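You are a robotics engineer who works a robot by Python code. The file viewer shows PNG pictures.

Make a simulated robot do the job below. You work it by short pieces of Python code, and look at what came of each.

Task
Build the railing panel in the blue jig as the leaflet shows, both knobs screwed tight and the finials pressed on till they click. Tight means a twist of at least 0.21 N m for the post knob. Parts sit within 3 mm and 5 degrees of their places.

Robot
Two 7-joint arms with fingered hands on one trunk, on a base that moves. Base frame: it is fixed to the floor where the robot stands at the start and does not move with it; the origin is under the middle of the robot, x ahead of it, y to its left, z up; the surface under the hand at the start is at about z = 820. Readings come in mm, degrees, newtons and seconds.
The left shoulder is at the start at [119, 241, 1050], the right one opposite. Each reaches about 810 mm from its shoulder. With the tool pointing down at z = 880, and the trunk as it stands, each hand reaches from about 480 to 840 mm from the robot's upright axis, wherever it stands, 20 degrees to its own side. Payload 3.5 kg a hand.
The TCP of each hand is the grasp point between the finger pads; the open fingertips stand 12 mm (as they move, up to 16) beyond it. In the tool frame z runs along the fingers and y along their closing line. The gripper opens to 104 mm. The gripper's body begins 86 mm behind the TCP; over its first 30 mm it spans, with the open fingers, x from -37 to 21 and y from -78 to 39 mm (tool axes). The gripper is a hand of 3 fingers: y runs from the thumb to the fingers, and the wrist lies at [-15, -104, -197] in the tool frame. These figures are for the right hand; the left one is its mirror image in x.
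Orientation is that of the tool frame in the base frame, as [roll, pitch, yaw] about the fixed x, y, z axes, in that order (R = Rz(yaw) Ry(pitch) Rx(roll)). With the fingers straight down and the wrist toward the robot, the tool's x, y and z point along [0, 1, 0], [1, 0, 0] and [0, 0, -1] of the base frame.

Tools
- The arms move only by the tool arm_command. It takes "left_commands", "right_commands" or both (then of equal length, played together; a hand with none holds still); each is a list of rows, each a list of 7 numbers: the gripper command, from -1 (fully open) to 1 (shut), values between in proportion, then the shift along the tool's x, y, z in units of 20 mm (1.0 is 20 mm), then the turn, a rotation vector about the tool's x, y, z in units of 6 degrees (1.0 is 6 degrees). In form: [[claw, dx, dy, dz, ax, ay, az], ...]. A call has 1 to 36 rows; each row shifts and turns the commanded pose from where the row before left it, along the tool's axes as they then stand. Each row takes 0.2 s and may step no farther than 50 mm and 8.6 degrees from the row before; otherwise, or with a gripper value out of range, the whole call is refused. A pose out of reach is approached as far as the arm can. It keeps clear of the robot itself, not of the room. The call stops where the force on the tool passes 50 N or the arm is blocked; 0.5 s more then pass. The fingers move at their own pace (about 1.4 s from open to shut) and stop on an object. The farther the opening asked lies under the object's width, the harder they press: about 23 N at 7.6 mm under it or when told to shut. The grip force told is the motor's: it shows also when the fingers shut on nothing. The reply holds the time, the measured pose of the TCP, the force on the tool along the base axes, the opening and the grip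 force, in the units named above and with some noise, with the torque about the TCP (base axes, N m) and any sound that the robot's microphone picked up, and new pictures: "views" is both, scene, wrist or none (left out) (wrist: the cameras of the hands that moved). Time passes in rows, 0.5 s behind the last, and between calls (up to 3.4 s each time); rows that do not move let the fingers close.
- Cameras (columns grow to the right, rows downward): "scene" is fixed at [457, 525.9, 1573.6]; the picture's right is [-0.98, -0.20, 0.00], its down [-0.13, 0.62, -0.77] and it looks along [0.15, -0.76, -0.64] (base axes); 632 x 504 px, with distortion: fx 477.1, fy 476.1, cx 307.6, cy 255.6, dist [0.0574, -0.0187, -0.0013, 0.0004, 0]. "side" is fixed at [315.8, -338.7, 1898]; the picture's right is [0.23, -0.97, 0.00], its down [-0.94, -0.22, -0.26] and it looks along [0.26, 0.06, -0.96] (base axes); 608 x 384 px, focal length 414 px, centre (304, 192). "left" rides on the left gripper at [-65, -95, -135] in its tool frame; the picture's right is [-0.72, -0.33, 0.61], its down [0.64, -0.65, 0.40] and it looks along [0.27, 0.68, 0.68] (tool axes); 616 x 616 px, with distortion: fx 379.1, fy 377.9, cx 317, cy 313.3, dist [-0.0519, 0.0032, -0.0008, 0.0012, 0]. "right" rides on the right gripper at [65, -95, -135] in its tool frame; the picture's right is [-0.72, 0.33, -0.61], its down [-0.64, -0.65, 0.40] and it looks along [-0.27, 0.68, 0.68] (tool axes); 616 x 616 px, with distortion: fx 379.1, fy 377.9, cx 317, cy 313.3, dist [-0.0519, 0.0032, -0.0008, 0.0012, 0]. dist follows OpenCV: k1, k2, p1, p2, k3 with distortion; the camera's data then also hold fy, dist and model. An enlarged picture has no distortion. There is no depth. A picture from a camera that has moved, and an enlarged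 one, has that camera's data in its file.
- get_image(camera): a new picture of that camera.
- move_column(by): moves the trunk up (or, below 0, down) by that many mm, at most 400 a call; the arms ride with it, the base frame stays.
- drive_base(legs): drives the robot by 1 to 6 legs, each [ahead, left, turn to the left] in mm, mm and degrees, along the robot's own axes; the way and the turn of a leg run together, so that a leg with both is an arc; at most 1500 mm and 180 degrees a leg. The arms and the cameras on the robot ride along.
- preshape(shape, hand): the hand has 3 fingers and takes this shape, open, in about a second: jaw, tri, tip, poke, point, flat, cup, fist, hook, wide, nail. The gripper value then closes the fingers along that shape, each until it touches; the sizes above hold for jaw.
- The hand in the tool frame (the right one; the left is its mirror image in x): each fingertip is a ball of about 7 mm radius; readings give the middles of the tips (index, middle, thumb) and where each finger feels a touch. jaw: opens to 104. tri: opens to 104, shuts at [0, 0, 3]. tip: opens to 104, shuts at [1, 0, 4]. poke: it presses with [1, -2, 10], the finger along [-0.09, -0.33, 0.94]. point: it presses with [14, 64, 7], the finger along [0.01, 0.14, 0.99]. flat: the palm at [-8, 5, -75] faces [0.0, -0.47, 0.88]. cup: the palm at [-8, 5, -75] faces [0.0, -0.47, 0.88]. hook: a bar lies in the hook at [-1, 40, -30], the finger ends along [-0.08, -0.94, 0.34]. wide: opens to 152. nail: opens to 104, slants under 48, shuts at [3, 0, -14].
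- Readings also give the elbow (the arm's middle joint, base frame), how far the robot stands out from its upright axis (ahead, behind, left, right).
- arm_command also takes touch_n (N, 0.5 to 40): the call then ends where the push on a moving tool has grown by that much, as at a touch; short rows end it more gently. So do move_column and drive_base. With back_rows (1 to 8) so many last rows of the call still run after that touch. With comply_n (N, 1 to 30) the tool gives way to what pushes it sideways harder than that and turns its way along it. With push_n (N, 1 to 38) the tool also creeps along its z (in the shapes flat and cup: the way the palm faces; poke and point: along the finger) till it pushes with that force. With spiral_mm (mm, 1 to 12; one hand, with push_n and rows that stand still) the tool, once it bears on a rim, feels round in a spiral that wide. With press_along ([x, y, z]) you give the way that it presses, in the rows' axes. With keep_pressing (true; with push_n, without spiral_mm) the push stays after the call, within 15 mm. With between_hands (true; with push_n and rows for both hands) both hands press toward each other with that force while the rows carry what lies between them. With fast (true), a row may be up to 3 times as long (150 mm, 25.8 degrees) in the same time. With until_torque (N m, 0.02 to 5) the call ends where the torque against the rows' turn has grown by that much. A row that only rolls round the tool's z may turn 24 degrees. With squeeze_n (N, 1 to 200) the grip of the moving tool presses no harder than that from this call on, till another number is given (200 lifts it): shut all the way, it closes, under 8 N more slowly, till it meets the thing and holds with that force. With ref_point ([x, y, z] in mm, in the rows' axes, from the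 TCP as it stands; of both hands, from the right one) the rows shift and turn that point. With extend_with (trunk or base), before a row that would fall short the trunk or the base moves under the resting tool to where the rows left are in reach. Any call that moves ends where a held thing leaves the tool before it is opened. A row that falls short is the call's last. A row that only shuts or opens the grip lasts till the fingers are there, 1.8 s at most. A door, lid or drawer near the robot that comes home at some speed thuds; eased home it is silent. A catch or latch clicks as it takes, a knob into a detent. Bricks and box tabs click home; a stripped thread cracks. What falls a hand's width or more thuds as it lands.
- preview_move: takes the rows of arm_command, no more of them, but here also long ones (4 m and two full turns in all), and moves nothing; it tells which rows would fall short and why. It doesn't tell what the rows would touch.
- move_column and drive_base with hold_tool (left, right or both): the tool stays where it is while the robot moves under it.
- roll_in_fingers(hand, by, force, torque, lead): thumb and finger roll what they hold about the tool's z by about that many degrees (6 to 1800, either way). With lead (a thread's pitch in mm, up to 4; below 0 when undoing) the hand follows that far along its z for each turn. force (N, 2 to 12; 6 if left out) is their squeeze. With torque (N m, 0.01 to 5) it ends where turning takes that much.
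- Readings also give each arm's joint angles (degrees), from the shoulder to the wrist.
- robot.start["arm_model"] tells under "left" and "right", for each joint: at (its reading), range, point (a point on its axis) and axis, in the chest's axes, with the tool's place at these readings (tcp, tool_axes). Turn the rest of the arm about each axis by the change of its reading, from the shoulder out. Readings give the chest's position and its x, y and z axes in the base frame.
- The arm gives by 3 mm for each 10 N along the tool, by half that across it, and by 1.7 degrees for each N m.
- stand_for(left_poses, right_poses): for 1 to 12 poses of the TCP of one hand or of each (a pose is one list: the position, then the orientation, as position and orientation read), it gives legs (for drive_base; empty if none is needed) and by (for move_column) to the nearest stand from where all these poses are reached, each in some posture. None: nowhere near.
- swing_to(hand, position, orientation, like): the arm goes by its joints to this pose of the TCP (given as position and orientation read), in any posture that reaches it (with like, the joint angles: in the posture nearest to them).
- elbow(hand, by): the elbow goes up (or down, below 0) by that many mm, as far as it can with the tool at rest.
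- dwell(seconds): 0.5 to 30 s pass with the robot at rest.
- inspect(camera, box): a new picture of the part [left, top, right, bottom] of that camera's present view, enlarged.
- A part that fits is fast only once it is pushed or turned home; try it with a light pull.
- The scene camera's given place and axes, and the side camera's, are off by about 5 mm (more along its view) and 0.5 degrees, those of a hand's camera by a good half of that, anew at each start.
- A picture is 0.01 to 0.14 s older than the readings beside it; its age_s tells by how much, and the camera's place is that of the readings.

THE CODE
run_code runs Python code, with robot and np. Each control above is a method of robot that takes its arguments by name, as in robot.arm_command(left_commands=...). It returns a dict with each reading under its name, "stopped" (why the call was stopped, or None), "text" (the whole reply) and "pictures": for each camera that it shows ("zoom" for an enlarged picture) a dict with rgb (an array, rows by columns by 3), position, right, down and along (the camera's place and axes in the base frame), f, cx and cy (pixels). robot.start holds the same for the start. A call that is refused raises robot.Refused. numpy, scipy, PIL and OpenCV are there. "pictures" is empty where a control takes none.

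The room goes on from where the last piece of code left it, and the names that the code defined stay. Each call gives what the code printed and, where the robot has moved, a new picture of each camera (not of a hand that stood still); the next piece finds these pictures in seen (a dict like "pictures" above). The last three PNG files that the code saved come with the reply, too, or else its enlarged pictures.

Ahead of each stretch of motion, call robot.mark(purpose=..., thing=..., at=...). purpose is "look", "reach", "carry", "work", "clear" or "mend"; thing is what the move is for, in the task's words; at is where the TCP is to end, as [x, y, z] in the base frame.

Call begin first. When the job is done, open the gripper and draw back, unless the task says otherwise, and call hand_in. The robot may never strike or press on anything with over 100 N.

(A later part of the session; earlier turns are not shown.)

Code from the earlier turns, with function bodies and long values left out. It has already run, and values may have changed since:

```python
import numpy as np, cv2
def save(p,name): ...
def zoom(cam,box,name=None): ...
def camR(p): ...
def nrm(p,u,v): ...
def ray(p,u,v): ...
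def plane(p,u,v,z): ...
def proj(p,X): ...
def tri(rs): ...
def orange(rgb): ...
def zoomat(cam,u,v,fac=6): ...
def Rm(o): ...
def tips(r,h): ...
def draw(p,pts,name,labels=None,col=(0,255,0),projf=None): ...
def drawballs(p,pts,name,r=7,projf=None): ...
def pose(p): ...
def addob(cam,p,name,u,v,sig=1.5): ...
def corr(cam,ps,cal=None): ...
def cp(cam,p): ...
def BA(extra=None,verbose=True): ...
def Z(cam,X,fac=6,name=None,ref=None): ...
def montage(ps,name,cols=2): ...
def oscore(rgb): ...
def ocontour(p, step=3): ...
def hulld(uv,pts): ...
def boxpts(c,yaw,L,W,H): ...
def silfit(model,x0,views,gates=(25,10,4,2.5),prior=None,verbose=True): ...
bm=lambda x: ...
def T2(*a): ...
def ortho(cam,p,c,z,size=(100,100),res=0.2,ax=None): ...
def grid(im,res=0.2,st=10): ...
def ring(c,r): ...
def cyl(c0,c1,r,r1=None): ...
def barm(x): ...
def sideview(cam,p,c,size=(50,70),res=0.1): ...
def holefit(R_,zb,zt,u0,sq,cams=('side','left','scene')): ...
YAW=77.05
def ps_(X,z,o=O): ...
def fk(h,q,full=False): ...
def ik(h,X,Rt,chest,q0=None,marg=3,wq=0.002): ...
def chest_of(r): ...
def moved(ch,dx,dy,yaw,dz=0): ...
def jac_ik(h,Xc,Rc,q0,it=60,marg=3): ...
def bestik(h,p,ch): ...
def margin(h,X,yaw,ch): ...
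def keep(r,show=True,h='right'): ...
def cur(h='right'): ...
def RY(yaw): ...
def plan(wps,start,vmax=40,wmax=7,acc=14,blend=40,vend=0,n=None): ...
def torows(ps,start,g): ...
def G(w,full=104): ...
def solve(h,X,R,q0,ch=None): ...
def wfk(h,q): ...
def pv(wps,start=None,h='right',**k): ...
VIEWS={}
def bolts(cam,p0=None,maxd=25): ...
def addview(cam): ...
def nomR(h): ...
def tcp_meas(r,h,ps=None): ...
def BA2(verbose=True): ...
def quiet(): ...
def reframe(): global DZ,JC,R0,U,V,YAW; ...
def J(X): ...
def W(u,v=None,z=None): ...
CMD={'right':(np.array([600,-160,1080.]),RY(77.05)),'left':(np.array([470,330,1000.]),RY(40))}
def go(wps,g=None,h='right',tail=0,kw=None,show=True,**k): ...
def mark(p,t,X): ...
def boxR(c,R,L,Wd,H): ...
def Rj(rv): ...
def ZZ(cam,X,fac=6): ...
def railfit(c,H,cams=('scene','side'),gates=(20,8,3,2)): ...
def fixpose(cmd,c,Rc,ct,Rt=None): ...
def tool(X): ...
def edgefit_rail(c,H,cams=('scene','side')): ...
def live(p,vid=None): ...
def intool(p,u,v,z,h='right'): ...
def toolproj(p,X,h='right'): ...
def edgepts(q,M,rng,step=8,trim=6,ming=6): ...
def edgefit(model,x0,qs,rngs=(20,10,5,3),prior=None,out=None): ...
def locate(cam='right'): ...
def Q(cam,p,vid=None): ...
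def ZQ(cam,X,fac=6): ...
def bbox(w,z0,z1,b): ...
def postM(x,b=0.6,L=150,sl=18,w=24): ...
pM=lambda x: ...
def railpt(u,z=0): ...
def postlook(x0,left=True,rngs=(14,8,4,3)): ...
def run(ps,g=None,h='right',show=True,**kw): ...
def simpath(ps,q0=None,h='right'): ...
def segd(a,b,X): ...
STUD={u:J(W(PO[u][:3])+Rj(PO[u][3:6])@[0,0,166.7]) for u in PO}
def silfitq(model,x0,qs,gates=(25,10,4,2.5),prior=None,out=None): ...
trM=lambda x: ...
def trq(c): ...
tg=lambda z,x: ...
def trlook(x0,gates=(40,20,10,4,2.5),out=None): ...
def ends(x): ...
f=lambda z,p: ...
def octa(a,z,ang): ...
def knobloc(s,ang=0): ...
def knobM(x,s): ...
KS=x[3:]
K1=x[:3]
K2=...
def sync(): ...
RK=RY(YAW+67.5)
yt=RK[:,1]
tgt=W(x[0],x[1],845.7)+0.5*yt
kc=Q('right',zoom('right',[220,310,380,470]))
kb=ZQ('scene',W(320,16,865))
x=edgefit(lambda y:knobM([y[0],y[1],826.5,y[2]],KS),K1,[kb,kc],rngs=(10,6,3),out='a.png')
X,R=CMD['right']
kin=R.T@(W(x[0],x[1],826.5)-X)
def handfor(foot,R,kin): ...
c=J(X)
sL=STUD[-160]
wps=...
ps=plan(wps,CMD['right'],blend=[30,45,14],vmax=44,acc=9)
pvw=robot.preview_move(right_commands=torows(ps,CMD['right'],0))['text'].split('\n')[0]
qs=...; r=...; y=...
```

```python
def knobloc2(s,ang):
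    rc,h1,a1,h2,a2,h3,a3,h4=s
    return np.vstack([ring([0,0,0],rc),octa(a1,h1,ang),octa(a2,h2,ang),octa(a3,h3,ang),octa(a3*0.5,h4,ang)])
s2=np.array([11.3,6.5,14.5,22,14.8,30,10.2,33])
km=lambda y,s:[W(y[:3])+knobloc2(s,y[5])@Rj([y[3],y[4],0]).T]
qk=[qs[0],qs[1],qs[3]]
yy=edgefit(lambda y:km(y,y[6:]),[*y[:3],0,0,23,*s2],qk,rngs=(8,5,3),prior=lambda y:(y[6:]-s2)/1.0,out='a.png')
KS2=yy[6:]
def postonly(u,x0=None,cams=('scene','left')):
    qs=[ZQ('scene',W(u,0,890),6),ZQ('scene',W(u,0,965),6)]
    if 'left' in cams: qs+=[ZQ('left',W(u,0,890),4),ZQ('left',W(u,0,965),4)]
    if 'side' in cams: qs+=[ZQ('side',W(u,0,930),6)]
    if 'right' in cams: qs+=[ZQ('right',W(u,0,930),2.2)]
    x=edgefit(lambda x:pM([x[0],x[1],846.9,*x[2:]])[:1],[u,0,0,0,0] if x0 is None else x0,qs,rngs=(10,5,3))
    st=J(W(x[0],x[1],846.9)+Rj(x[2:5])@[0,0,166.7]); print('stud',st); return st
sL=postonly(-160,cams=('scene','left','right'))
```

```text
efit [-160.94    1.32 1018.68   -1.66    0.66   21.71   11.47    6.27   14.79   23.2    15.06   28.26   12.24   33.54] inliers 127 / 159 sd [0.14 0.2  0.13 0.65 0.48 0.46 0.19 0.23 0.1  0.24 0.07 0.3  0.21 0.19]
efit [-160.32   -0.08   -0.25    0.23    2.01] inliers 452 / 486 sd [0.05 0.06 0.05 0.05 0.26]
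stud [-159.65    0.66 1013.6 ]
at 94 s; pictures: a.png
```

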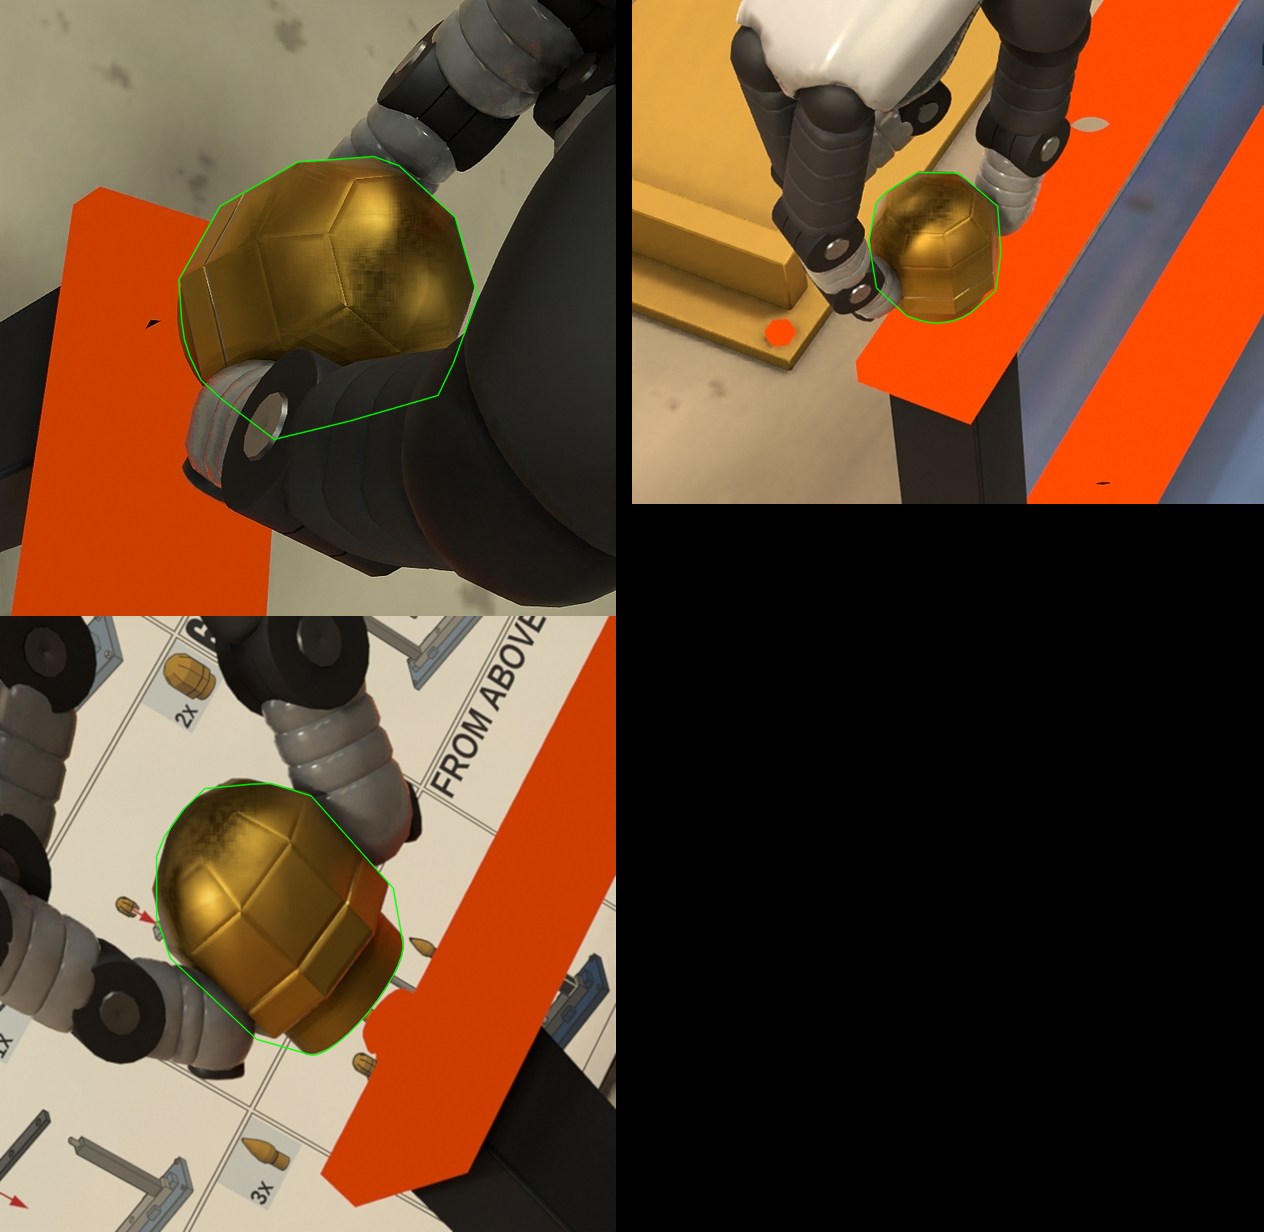

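```python
sync(); X,R=CMD['right']
d=W(-159.9,0.4,1018.7)-W(yy[:3])
mark('carry','post knob',X+d-[0,0,8])
ps=[(X+d-[0,0,1.5],R)]+[(X+d-[0,0,1.5+1.3*k],R) for k in range(1,10)]
r=run(ps,touch_n=3)
locate();locate('left')
def knoblook(y0,left=True,rngs=(14,8,4,3),side=False):
    c=np.array(y0[:3])+[0,0,12]
    qs=[Q('right',zoom('right',[220,310,380,470])),ZQ('scene',W(c))]+([ZQ('left',W(c),6)] if left else [])+([ZQ('side',W(c))] if side else [])
    return edgefit(lambda y:km(y,KS2),y0,qs,rngs=rngs,out='a.png')
y=knoblook([-159.9,0.4,J(VIEWS[[v for v in VIEWS if v.startswith('right')][-1]]['tcp'][0])[2]-18.1,0,0,22])
```

```text
t 96.3 stop: stopped in row 10 (right hand): the force on the tool changed by as much as was asked; the commanded pose now lies on the row's line, as far along as the tool got | J [-160.67    0.77 1028.55] ori [-180.0, -0.1, 144.7] F [-0.3, 0.3, 0.1] T [0.01, -0.05, -0.02] w 25.6 9.4
    right_touch: [[0.2, 14.9, 4.0], -, [0.2, -14.9, 3.0]]
    right joints allow a turn about the tool's z of: [100.0, -50.0]
    stopped in row 10 (right hand): the force on the tool changed by as much as was asked; the commanded pose now lies on the row's line, as far along as the tool got
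    rows 10 cmd [-160.67    0.77 1028.55] q [126.8, 7.9, -85.9, 76.3, 98.2, -65.8, 17.6] tips [[-0.5, 19.1, 4.3], [-8.3, -1.8, -59.4], [0.7, -20.3, 3.6]]
right29 ['J2']
  tcp [-159.82    0.29 1028.52] [-179.98   -0.09  144.77] cmd [-160.62    0.73 1028.56]
left30 ['J1', 'J2', 'R4', 'S1', 'S2']
  tcp [-364.76 -191.77  997.12] [-179.97    0.03   39.95] cmd [-365.25 -192.94  998.86]
efit [-159.73   -0.65 1010.3    -5.47   -2.4    23.58] inliers 72 / 122 sd [0.18 0.14 0.06 0.48 0.6  0.68]
at 96 s; pictures: scene, right, side, a.png
```

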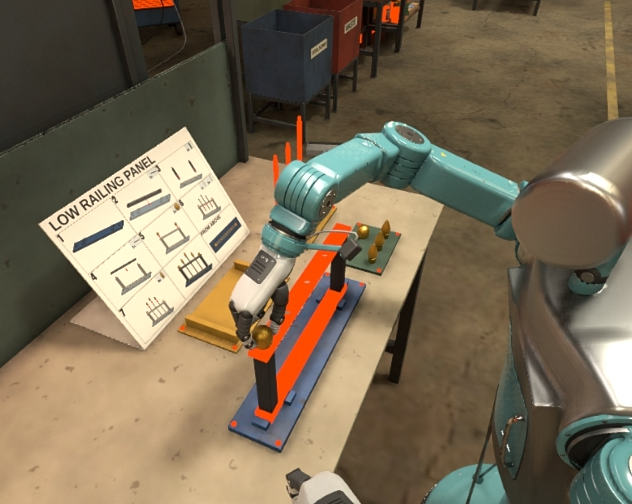

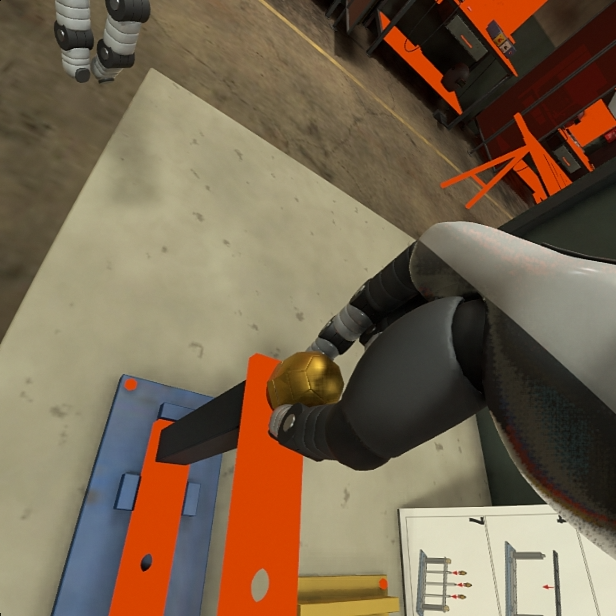

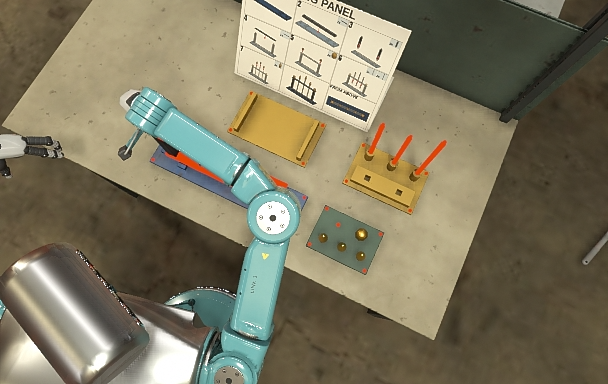

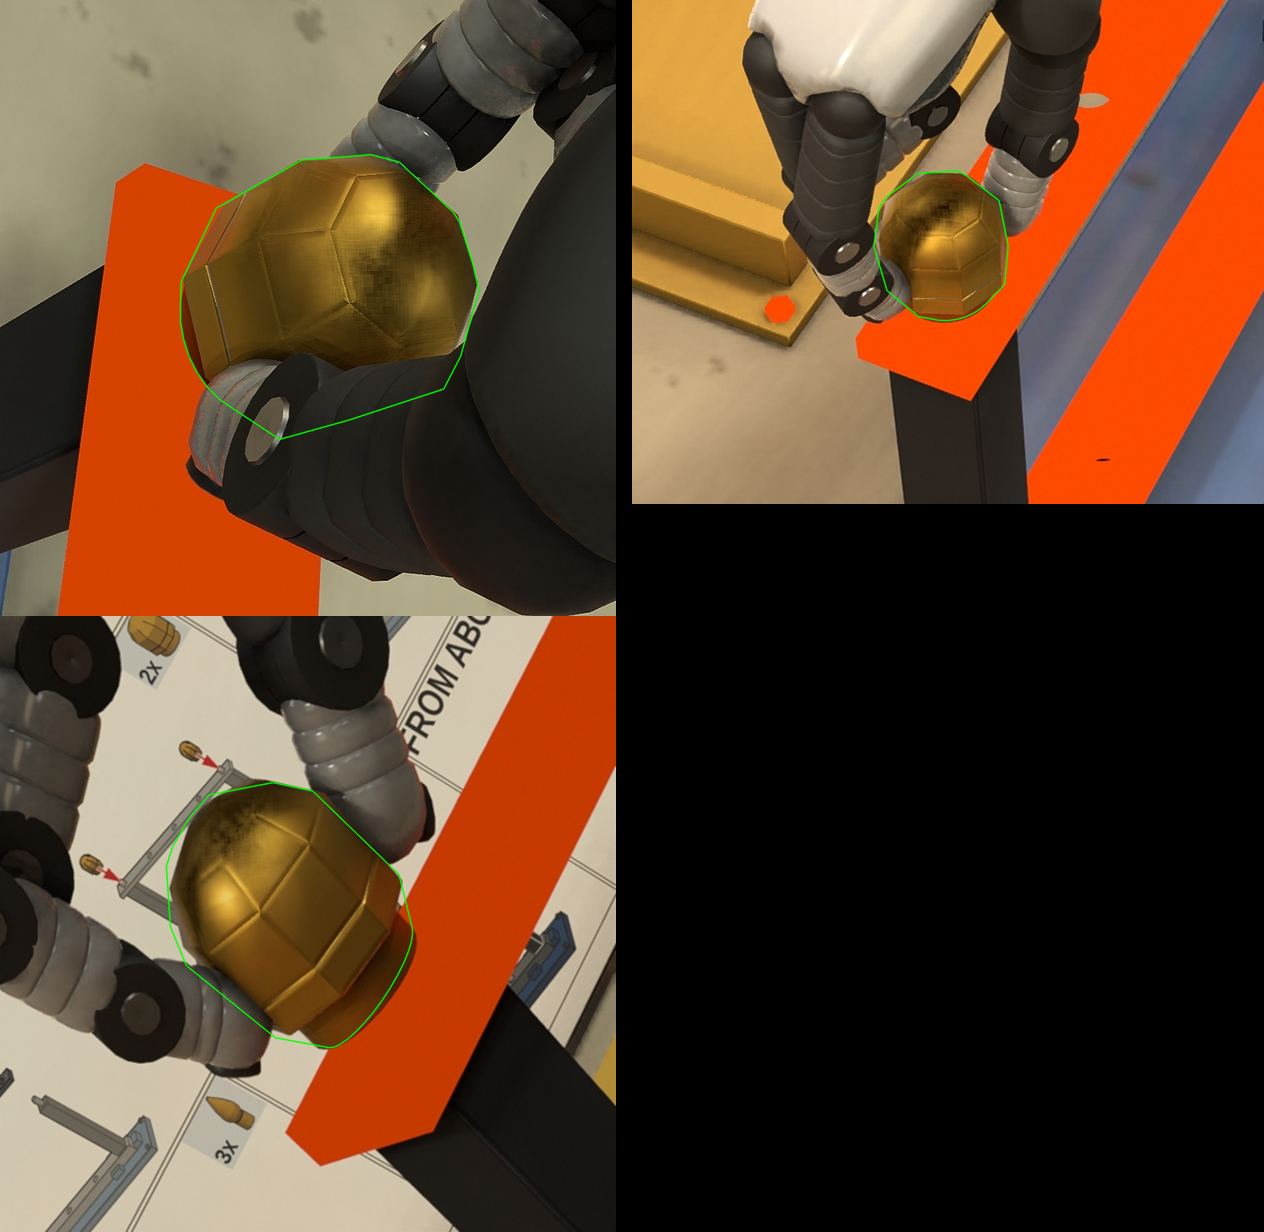

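```python
mark('work','post knob',CMD['right'][0]-[0,0,1.75])
r=keep(robot.roll_in_fingers(hand='right',by=360,force=6,torque=0.28,lead=1.75)); print(r['right_fingertips'])
locate();locate('left')
y=knoblook([-159.9,0.4,1008.7,0,0,22])
```

```text
t 114.8 stop: None | J [-160.76    0.91 1025.36] ori [-180.0, -0.1, 144.7] F [-0.4, -0.3, -0.2] T [0.01, 0.0, 0.04] w 33.2 0.1
    fingers rolled: 358.0
    strokes: 9
[[7.3, 23.7, 3.6], [-8.8, -2.5, -52.1], [-7.2, -23.1, 2.8]]
right31 ['J2']
  tcp [-159.58    0.54 1025.93] [-179.95   -0.04  144.78] cmd [-160.66    0.76 1028.56]
left32 ['J1', 'J2', 'R4', 'S1', 'S2']
  tcp [-364.78 -191.68  997.21] [-179.97    0.03   39.95] cmd [-365.29 -192.9   998.85]
efit [-159.94    0.42 1007.79    0.79   -1.05   12.45] inliers 98 / 160 sd [0.13 0.12 0.05 0.5  0.44 0.49]
at 115 s; pictures: scene, right, side, a.png
```

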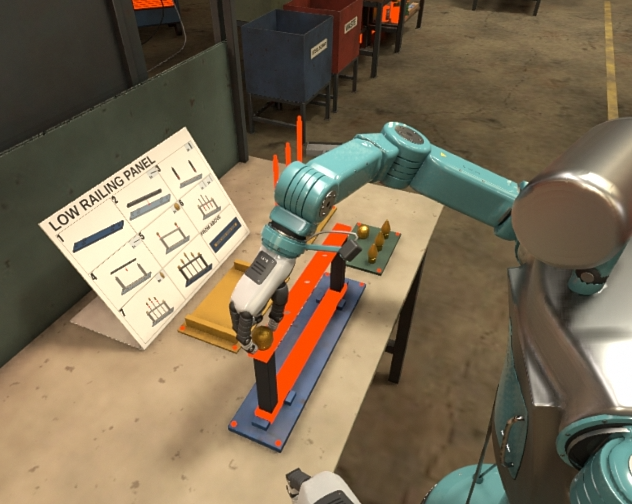

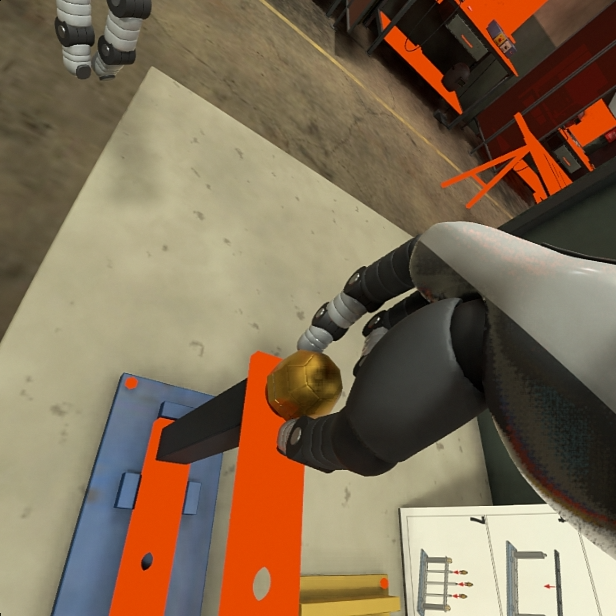

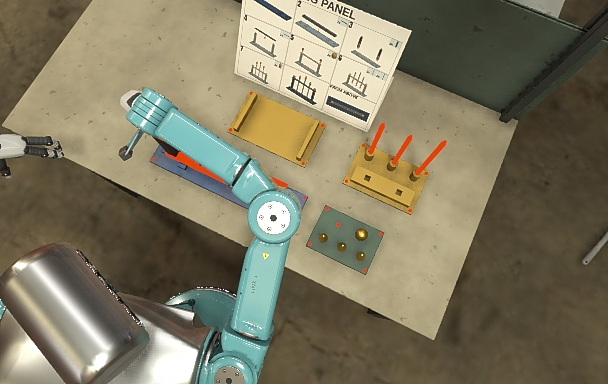

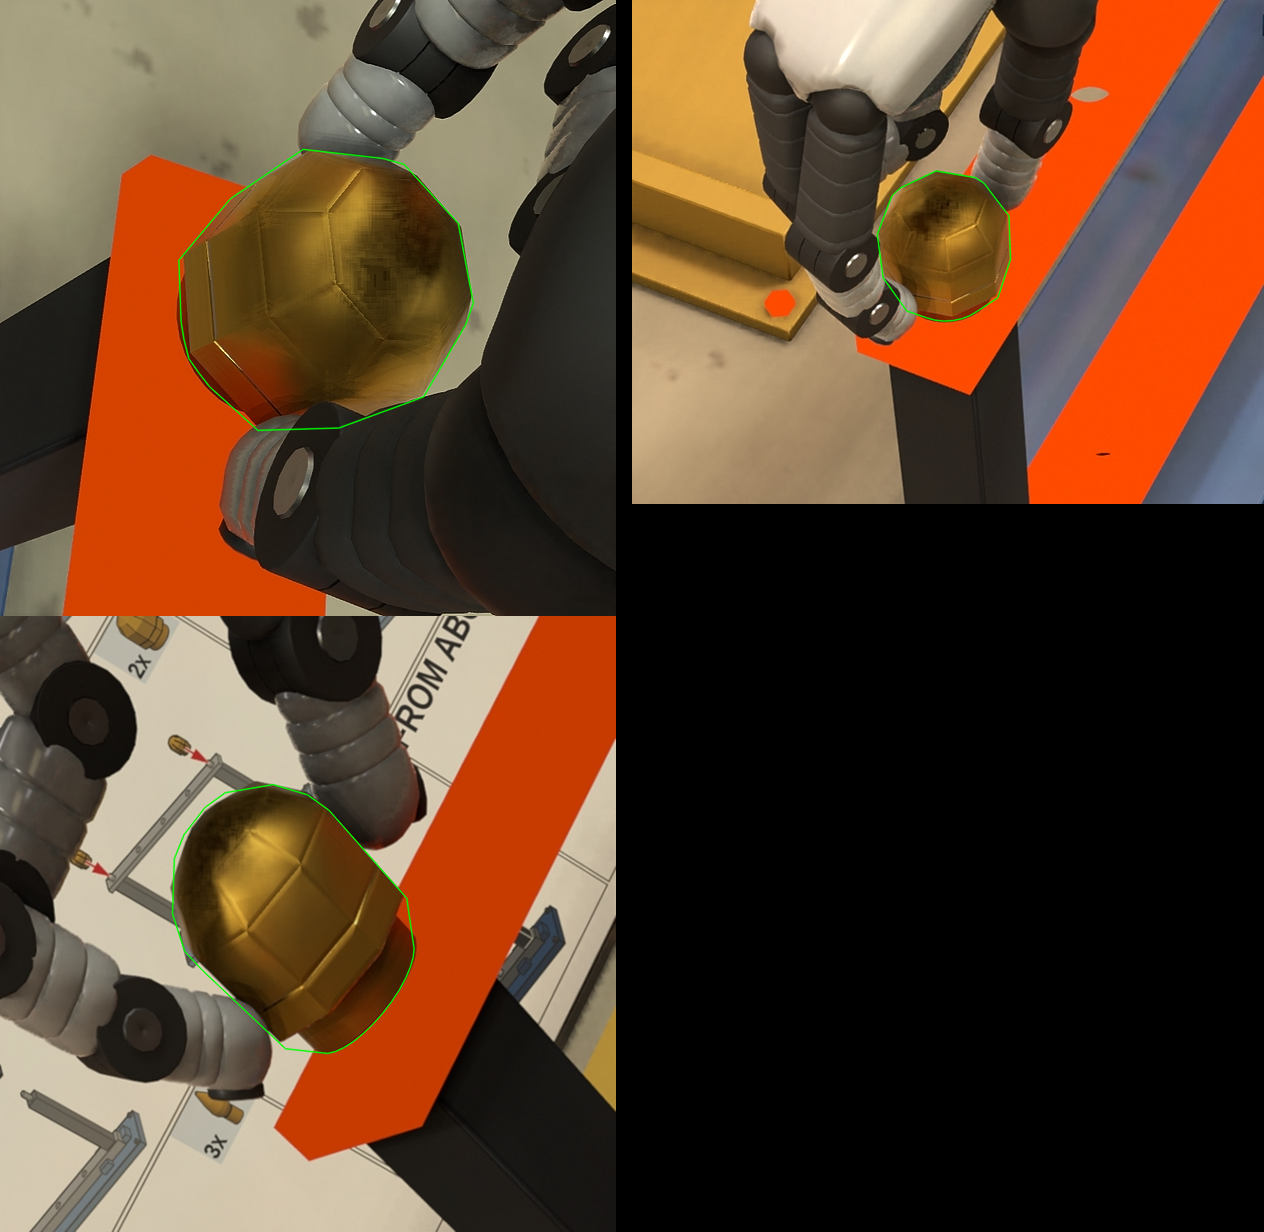

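```python
mark('work','post knob',W(-159.6,0.5,1022.8))
r=keep(robot.roll_in_fingers(hand='right',by=720,force=6,torque=0.28,lead=2.5)); print(r['right_fingertips']); print(r['text'])
locate();locate('left')
for a0 in (0,22): y=knoblook([-159.9,0.4,1004.8,0,0,a0])
```

```text
t 161.0 stop: the twist at the wrist rose to the torque asked for | J [-162.27    1.52 1022.85] ori [179.9, -0.5, 76.1] F [-0.3, -0.6, -0.3] T [0.0, 0.03, -0.02] w 36.7 0.1
    left_mean force: [-0.1, 0.17, 0.1]
    right_mean force: [0.2, -0.11, 0.24]
    fingers rolled: 599.0
    strokes: 15
    stopped: the twist at the wrist rose to the torque asked for
[[0.3, 26.1, 4.1], [-9.7, -4.1, -48.2], [-0.5, -26.2, 3.2]]
time_s: 161.0
left_position: [469.5, 328.8, 997.4]
left_orientation: [179.9, 0.1, 40.1]
left_force: [0.2, 0.6, 0.3]
left_mean force: [-0.1, 0.17, 0.1]
left_torque: [-0.01, 0.02, 0.01]
left_width: 103.6
left_gripper_force: 0.1
left_shape: jaw
left_fingertips: [[-6.4, 58.2, 2.6], [11.2, 59.2, 4.5], [0.3, -58.4, 2.4]]
left_joint angles: [109.8, 89.1, -63.2, 121.2, 115.6, -79.7, -12.6]
left_elbow: [196.7, 542.3, 1068.1]
right_position: [614.2, 88.7, 1024.0]
right_orientation: [179.9, -0.5, 76.1]
right_force: [-0.3, -0.6, -0.3]
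right_mean force: [0.2, -0.11, 0.24]
right_torque: [0.0, 0.03, -0.02]
right_width: 36.7
right_gripper_force: 0.1
right_shape: tip
right_fingertips: [[0.3, 26.1, 4.1], [-9.7, -4.1, -48.2], [-0.5, -26.2, 3.2]]
right_joint angles: [137.0, -8.5, -96.6, 70.2, 85.5, -90.6, 90.7]
right_elbow: [423.9, -169.8, 1201.9]
trunk travel left (down, up): [-152.0, 602.0]
robot x, y, heading: [50.5, -2.5, -0.0]
stands out: [614.0, 240.0, 605.0, 300.0]
chest position: [150.8, 0.7, 1058.6]
chest axes: [[0.9614, -0.0001, -0.2751], [0.0001, 1.0, 0.0], [0.2751, 0.0, 0.9614]]
fingers rolled: 599.0
strokes: 15
stopped: the twist at the wrist rose to the torque asked for
right33 ['J1', 'J2', 'J3', 'S1']
  tcp [-161.27    0.67 1021.7 ] [179.96  -0.49  76.16] cmd [-160.66    0.73 1028.55]
left34 ['J1', 'J2', 'R4', 'S1', 'S2']
  tcp [-364.8  -191.72  997.19] [-179.98    0.03   39.96] cmd [-365.29 -192.94  998.84]
efit [-160.01    0.03 1004.4    -0.99    1.5    17.3 ] inliers 87 / 138 sd [0.09 0.14 0.09 0.58 0.44 0.5 ]
efit [-160.01    0.02 1004.39   -1.05    1.51   17.31] inliers 86 / 137 sd [0.09 0.13 0.09 0.58 0.44 0.47]
at 161 s; pictures: scene, right, side, a.png
```

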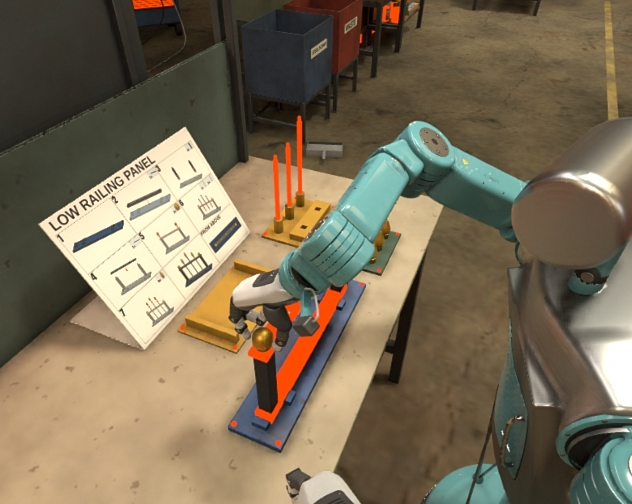

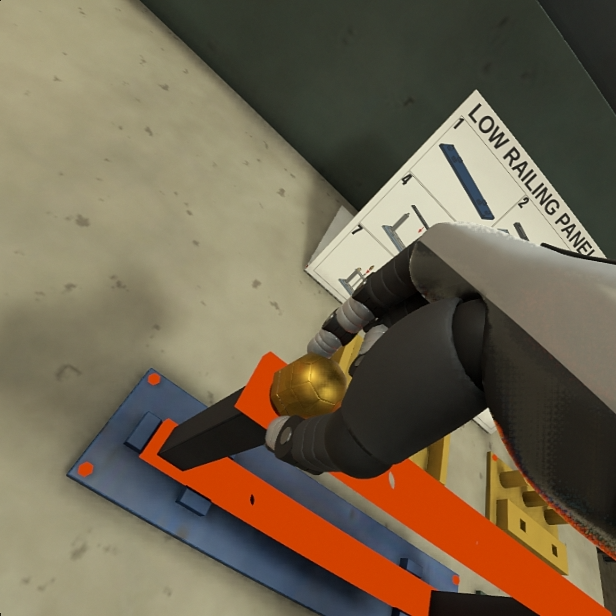

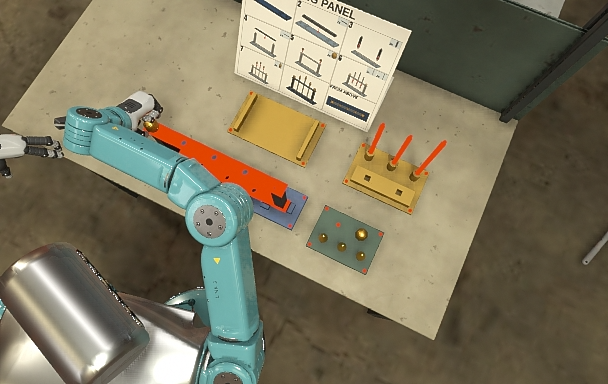

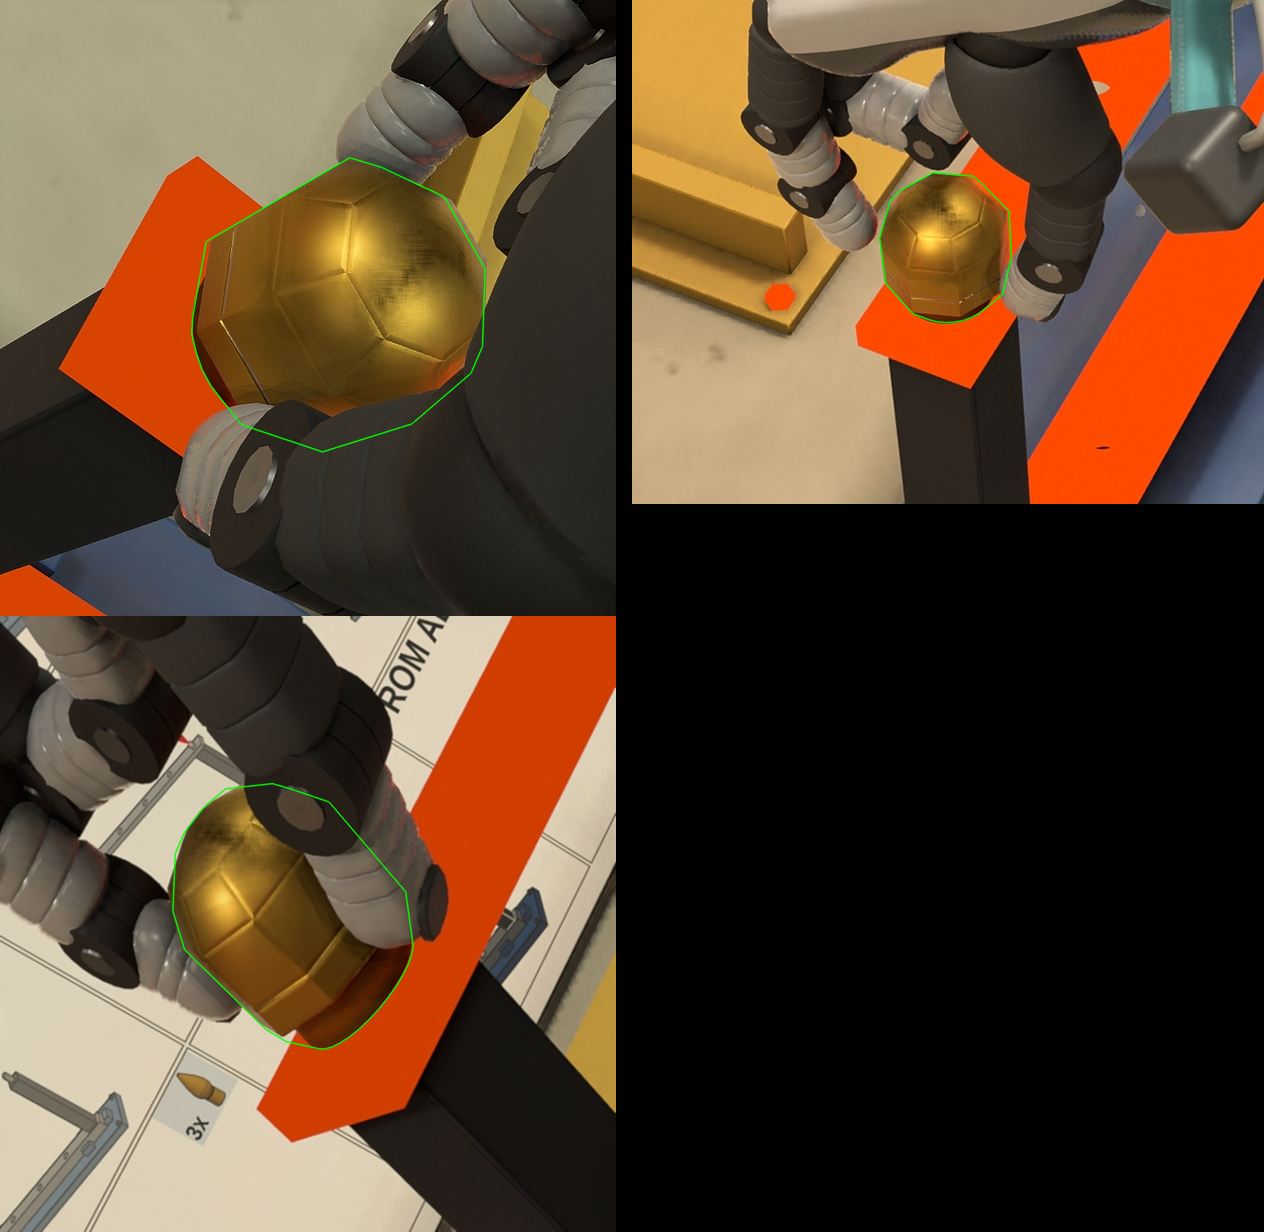

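```python
sync(); X,R=CMD['right']; c=J(X)
mark('clear','post knob',W(c[0],c[1],1062))
r=go([],g=G(46),tail=1,show=False)
wps=[(W(c[0],c[1],1070),R),(W(255,10,1062),RY(128)),(W(K2[0],K2[1],950),RK),(W(K2[0],K2[1],872),RK)]
ps=plan(wps,CMD['right'],blend=[16,50,35],vmax=44,acc=10)
for (q,e),p in list(zip(simpath(ps),ps))[::3]: print(J(p[0]).round(),q.round(),round(e))
pvw=robot.preview_move(right_commands=torows(ps,CMD['right'],0))['text'].split('\n')[0]; print(pvw,len(ps))
if 'every row' in pvw:
    mark('reach','post knob',W(K2[0],K2[1],845))
    r=run(ps,g=G(45))
    locate()
    kc=Q('right',zoom('right',[170,350,350,530])); kb=ZQ('scene',W(382,16,865))
    x=edgefit(lambda y:knobM([y[0],y[1],826.5,y[2]],KS),K2,[kb,kc],rngs=(10,6,3),out='a.png')
```

```text
[-161.    1. 1027.] [138.  -8. -96.  71.  86. -91.  91.] 0
[-127.    1. 1069.] [141.  -0. -93.  76.  88. -92.  85.] 0
[  -2.    4. 1067.] [140.  29. -90. 104.  88. -86.  71.] 0
[ 124.    7. 1065.] [138.  55. -85. 115.  96. -81.  42.] 0
[ 249.   10. 1055.] [134.  75. -82. 110. 109. -83.   3.] 0
[349.  14. 979.] [125.  89. -86. 102. 116. -82. -33.] 0
[382.  16. 892.] [118.  93. -94. 100. 119. -73. -50.] 0
every row is in reach 21
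t 166.3 stop: None | J [381.28  15.68 872.24] ori [179.9, 0.2, 144.4] F [0.0, 0.2, -0.7] T [-0.02, 0.01, 0.02] w 44.9 0.1
    right joints allow a turn about the tool's z of: [200.0, -140.0]
    rows 21 cmd [381.95  15.94 872.  ] q [103.4, 93.6, -84.3, 100.7, 119.0, -68.5, -52.2] tips [[-0.1, 29.3, 3.8], [-8.8, -4.2, -46.8], [-0.1, -31.4, 3.2]]
right35 ['J3', 'J4', 'R2', 'R4', 'S4', 'G1', 'G2', 'G3', 'G4']
  tcp [382.51  15.66 872.7 ] [-179.96    0.21  144.48] cmd [381.86  15.99 872.05]
efit [382.05  16.09  22.55] inliers 72 / 80 sd [0.04 0.04 0.54]
at 166 s; pictures: scene, right, side, a.png
```

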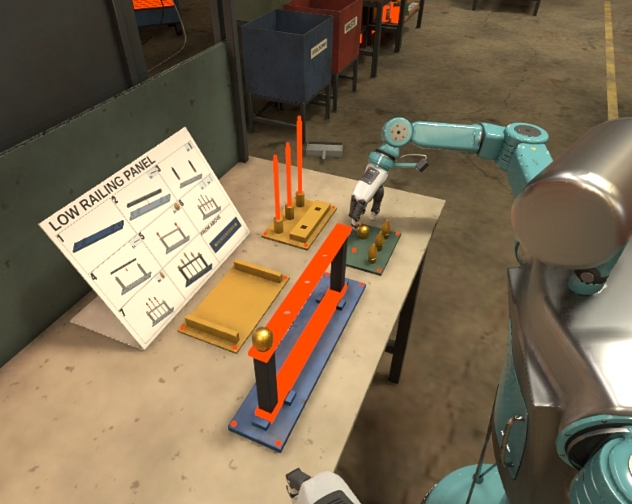

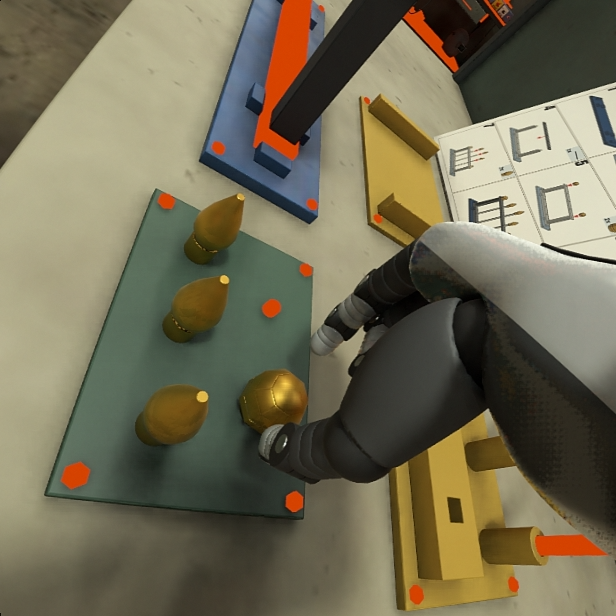

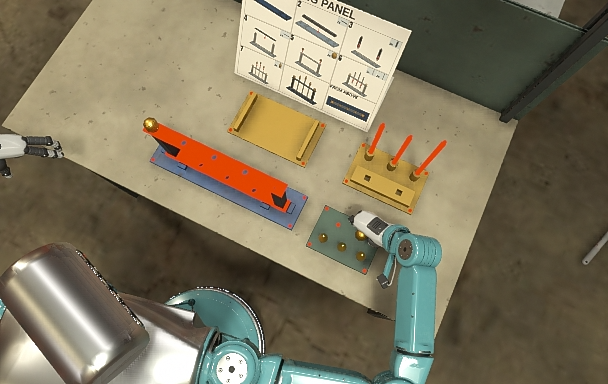

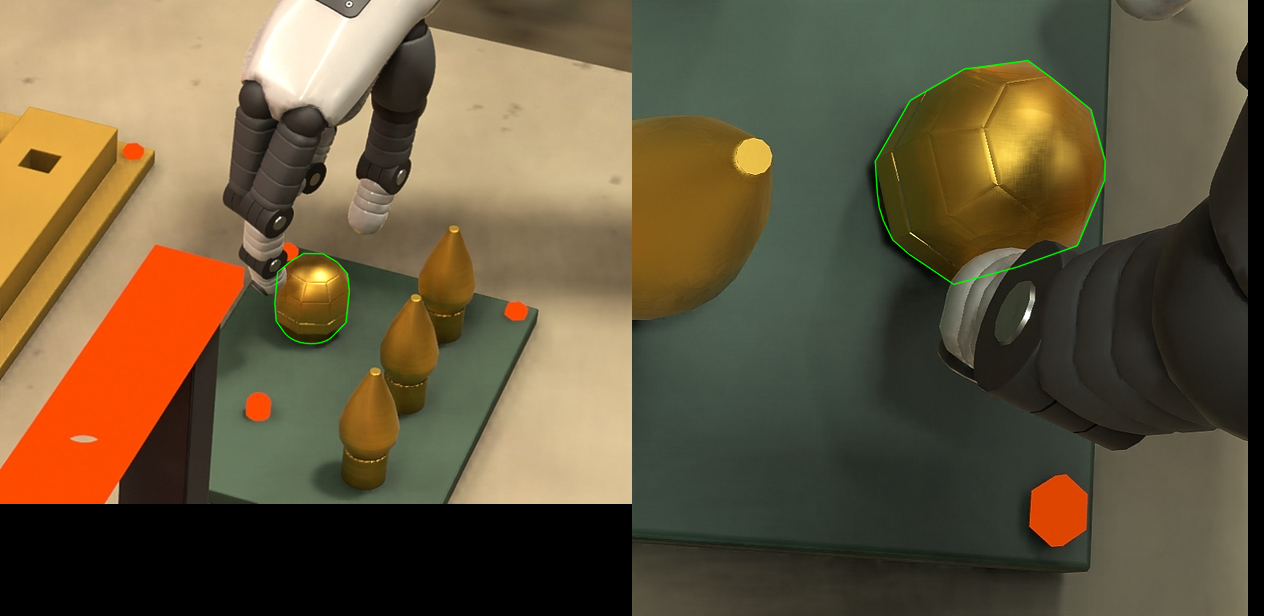

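```python
FQ=[Q('right',zoom('right',[120,170,300,350])),Q('right',zoom('right',[110,350,240,480])),ZQ('scene',W(350,-36,853)),ZQ('side',W(320,-36,853))]
sR=postonly(160,cams=('scene','side'))
sync()
tgt=W(x[0],x[1],845.3)+0.5*RK[:,1]
mark('reach','post knob',tgt)
r=go([(tgt,RK)],acc=7,show=False)
if not r['stopped']: r=go([],g=1,tail=1,kw=dict(squeeze_n=9))
locate()
kc=Q('right',zoom('right',[220,310,380,470])); kb=ZQ('scene',W(382,16,865))
x=edgefit(lambda y:knobM([y[0],y[1],826.5,y[2]],KS),x,[kb,kc],rngs=(10,6,3))
if 22<r['right_width']<31:
    sync(); X,R=CMD['right']; kin=R.T@(W(x[0],x[1],826.5)-X); print('knob foot in tool',kin); c=J(X)
    wps=[(W(c[0],c[1],930),RK),(W(285,8,1060),RK),(handfor([sR[0],sR[1],1042],RK,kin),RK),(handfor([sR[0],sR[1],1018.5],RK,kin),RK)]
    ps=plan(wps,CMD['right'],blend=[30,45,14],vmax=40,acc=9)
    pvw=robot.preview_move(right_commands=torows(ps,CMD['right'],0))['text'].split('\n')[0]; print(pvw,len(ps))
    if 'every row' in pvw:
        mark('carry','post knob',ps[-1][0]); r=run(ps); locate()
        y=knoblook([sR[0],sR[1],1018.5,0,0,22],left=False,side=False)
```

```text
efit [159.79  -0.32  -0.07  -0.03  -0.16] inliers 154 / 157 sd [0.12 0.07 0.07 0.14 0.31]
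stud [ 159.71   -0.13 1013.6 ]
t 169.3 stop: None | J [379.39  15.53 845.29] ori [-179.9, -0.4, 144.5] F [-0.1, 0.1, -0.6] T [0.03, 0.0, -0.02] w 23.8 9.0
    left_mean force: [0.1, 0.09, 0.17]
    right_mean force: [-0.09, 0.21, -0.08]
    right_touch: [[-0.3, 12.9, 4.0], -, [0.5, -18.0, 3.2]]
    right joints allow a turn about the tool's z of: [190.0, -140.0]
    rows 1 cmd [381.59  16.28 845.3 ] q [100.5, 93.3, -86.6, 100.5, 119.6, -64.2, -54.7] tips [[0.4, 16.1, 3.8], [-8.8, -3.5, -54.0], [0.0, -21.9, 2.4]]
right36 ['J3', 'J4', 'R2', 'R4', 'S4', 'G1', 'G2', 'G3', 'G4']
  tcp [380.86  15.32 844.01] [-179.96   -0.35  144.51] cmd [381.51  16.43 845.25]
efit [382.65  15.68  23.03] inliers 48 / 67 sd [0.04 0.04 0.56]
knob foot in tool [-1.13 -1.5  17.51]
every row is in reach 14
t 172.6 stop: None | J [ 157.1    -0.91 1036.34] ori [179.9, 0.0, 145.0] F [0.3, -0.1, -1.8] T [0.0, 0.0, 0.01] w 23.8 9.2
    right_touch: [[0.4, 13.3, 3.1], -, [-0.1, -16.4, 3.0]]
    right joints allow a turn about the tool's z of: [190.0, -140.0]
    rows 14 cmd [ 157.89   -0.6  1036.01] q [119.9, 62.8, -71.1, 110.5, 109.6, -79.4, -1.5] tips [[-0.1, 17.6, 4.6], [-8.8, -1.9, -58.7], [0.0, -21.9, 2.4]]
right37 ['J1', 'J2', 'J3', 'J4', 'R4']
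  tcp [ 158.71   -2.   1036.12] [179.94   0.07 144.91] cmd [ 157.89   -0.5  1035.96]
efit [ 159.69   -0.72 1018.66   -0.11    2.45   22.88] inliers 65 / 79 sd [0.32 0.3  0.12 1.12 1.03 0.76]
at 173 s; pictures: scene, right, side, a.png
```

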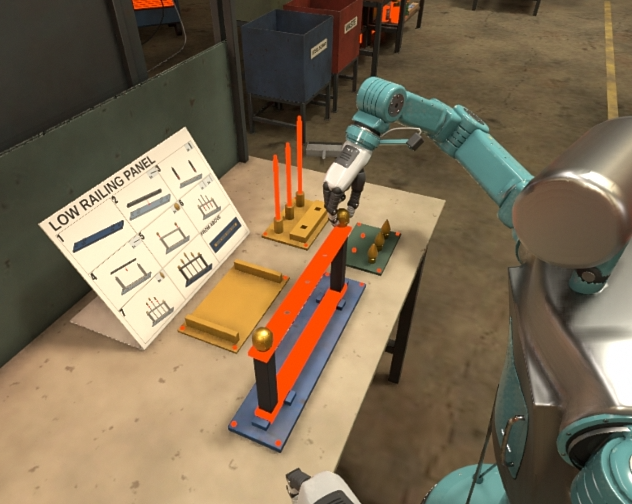

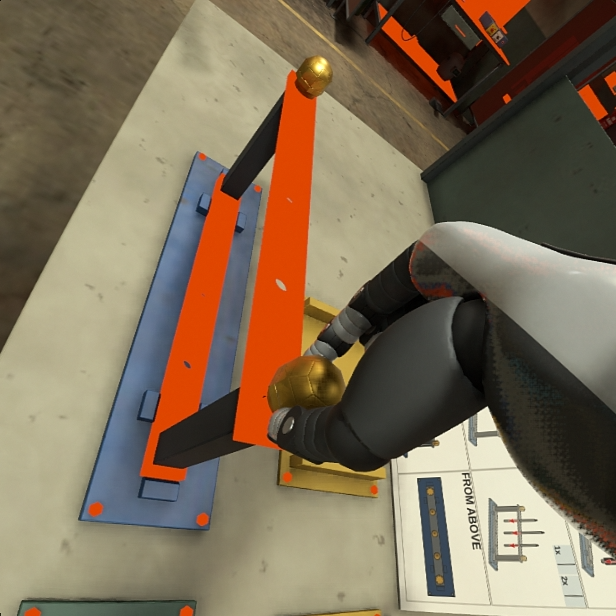

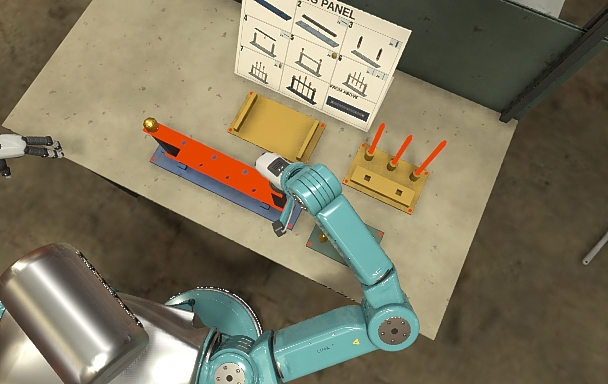

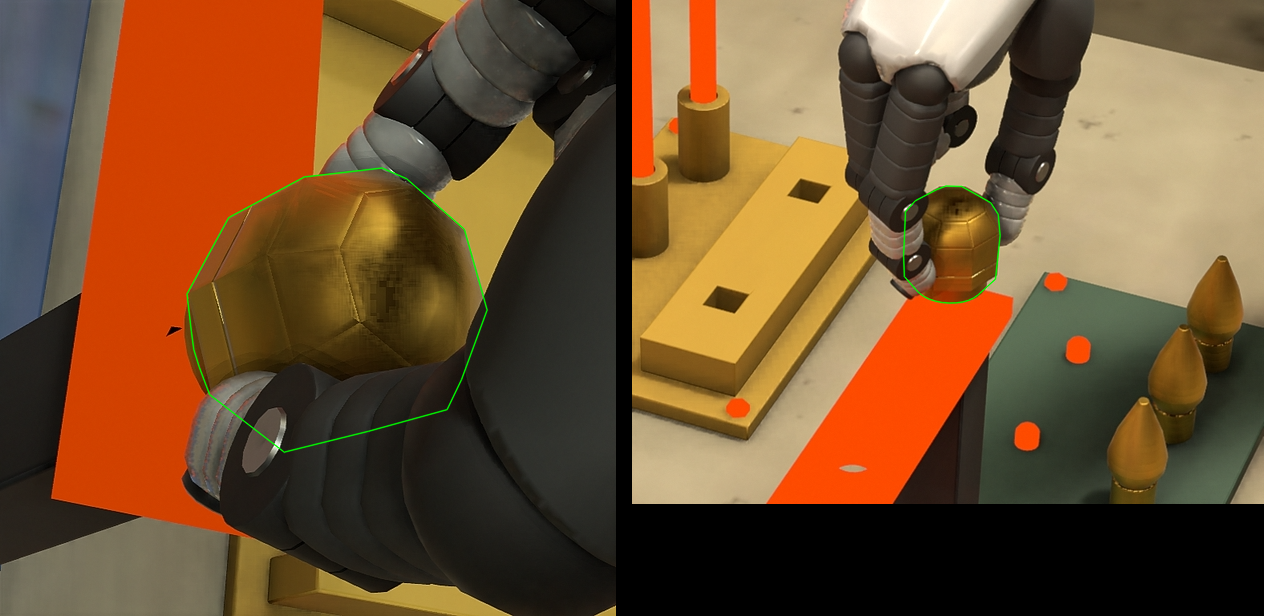

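```python
sync(); X,R=CMD['right']
d=W(sR[0],sR[1],0)-W(159.9,-0.8,0)
mark('carry','post knob',X+d-[0,0,8])
ps=[(X+d-[0,0,1.5],R)]+[(X+d-[0,0,1.5+1.3*k],R) for k in range(1,10)]
r=run(ps,touch_n=3)
v=locate()
y=knoblook([159.7,-0.1,J(VIEWS[v]['tcp'][0])[2]-17.5,0,0,22],left=False)
```

```text
t 175.2 stop: stopped in row 10 (right hand): the force on the tool changed by as much as was asked; the commanded pose now lies on the row's line, as far along as the tool got | J [ 156.42   -0.97 1029.1 ] ori [179.9, 0.0, 145.0] F [-0.8, -0.5, 0.0] T [0.0, 0.0, 0.01] w 23.4 9.0
    right_touch: [[-0.4, 13.2, 3.4], -, [-0.2, -16.3, 2.2]]
    right joints allow a turn about the tool's z of: [190.0, -150.0]
    stopped in row 10 (right hand): the force on the tool changed by as much as was asked; the commanded pose now lies on the row's line, as far along as the tool got
    rows 10 cmd [ 156.42   -0.97 1029.1 ] q [118.6, 63.3, -71.2, 111.4, 108.8, -78.4, -1.7] tips [[0.0, 17.4, 3.4], [-8.8, -1.9, -58.7], [0.0, -21.9, 2.4]]
right38 ['J1', 'J2', 'J3', 'J4', 'R4']
  tcp [ 157.81   -1.2  1027.5 ] [179.94   0.07 144.93] cmd [ 156.44   -0.92 1029.05]
efit [ 158.98    0.24 1010.07    0.6     1.91   22.57] inliers 67 / 83 sd [0.24 0.22 0.11 0.81 0.78 0.62]
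at 175 s; pictures: scene, right, side, a.png
```

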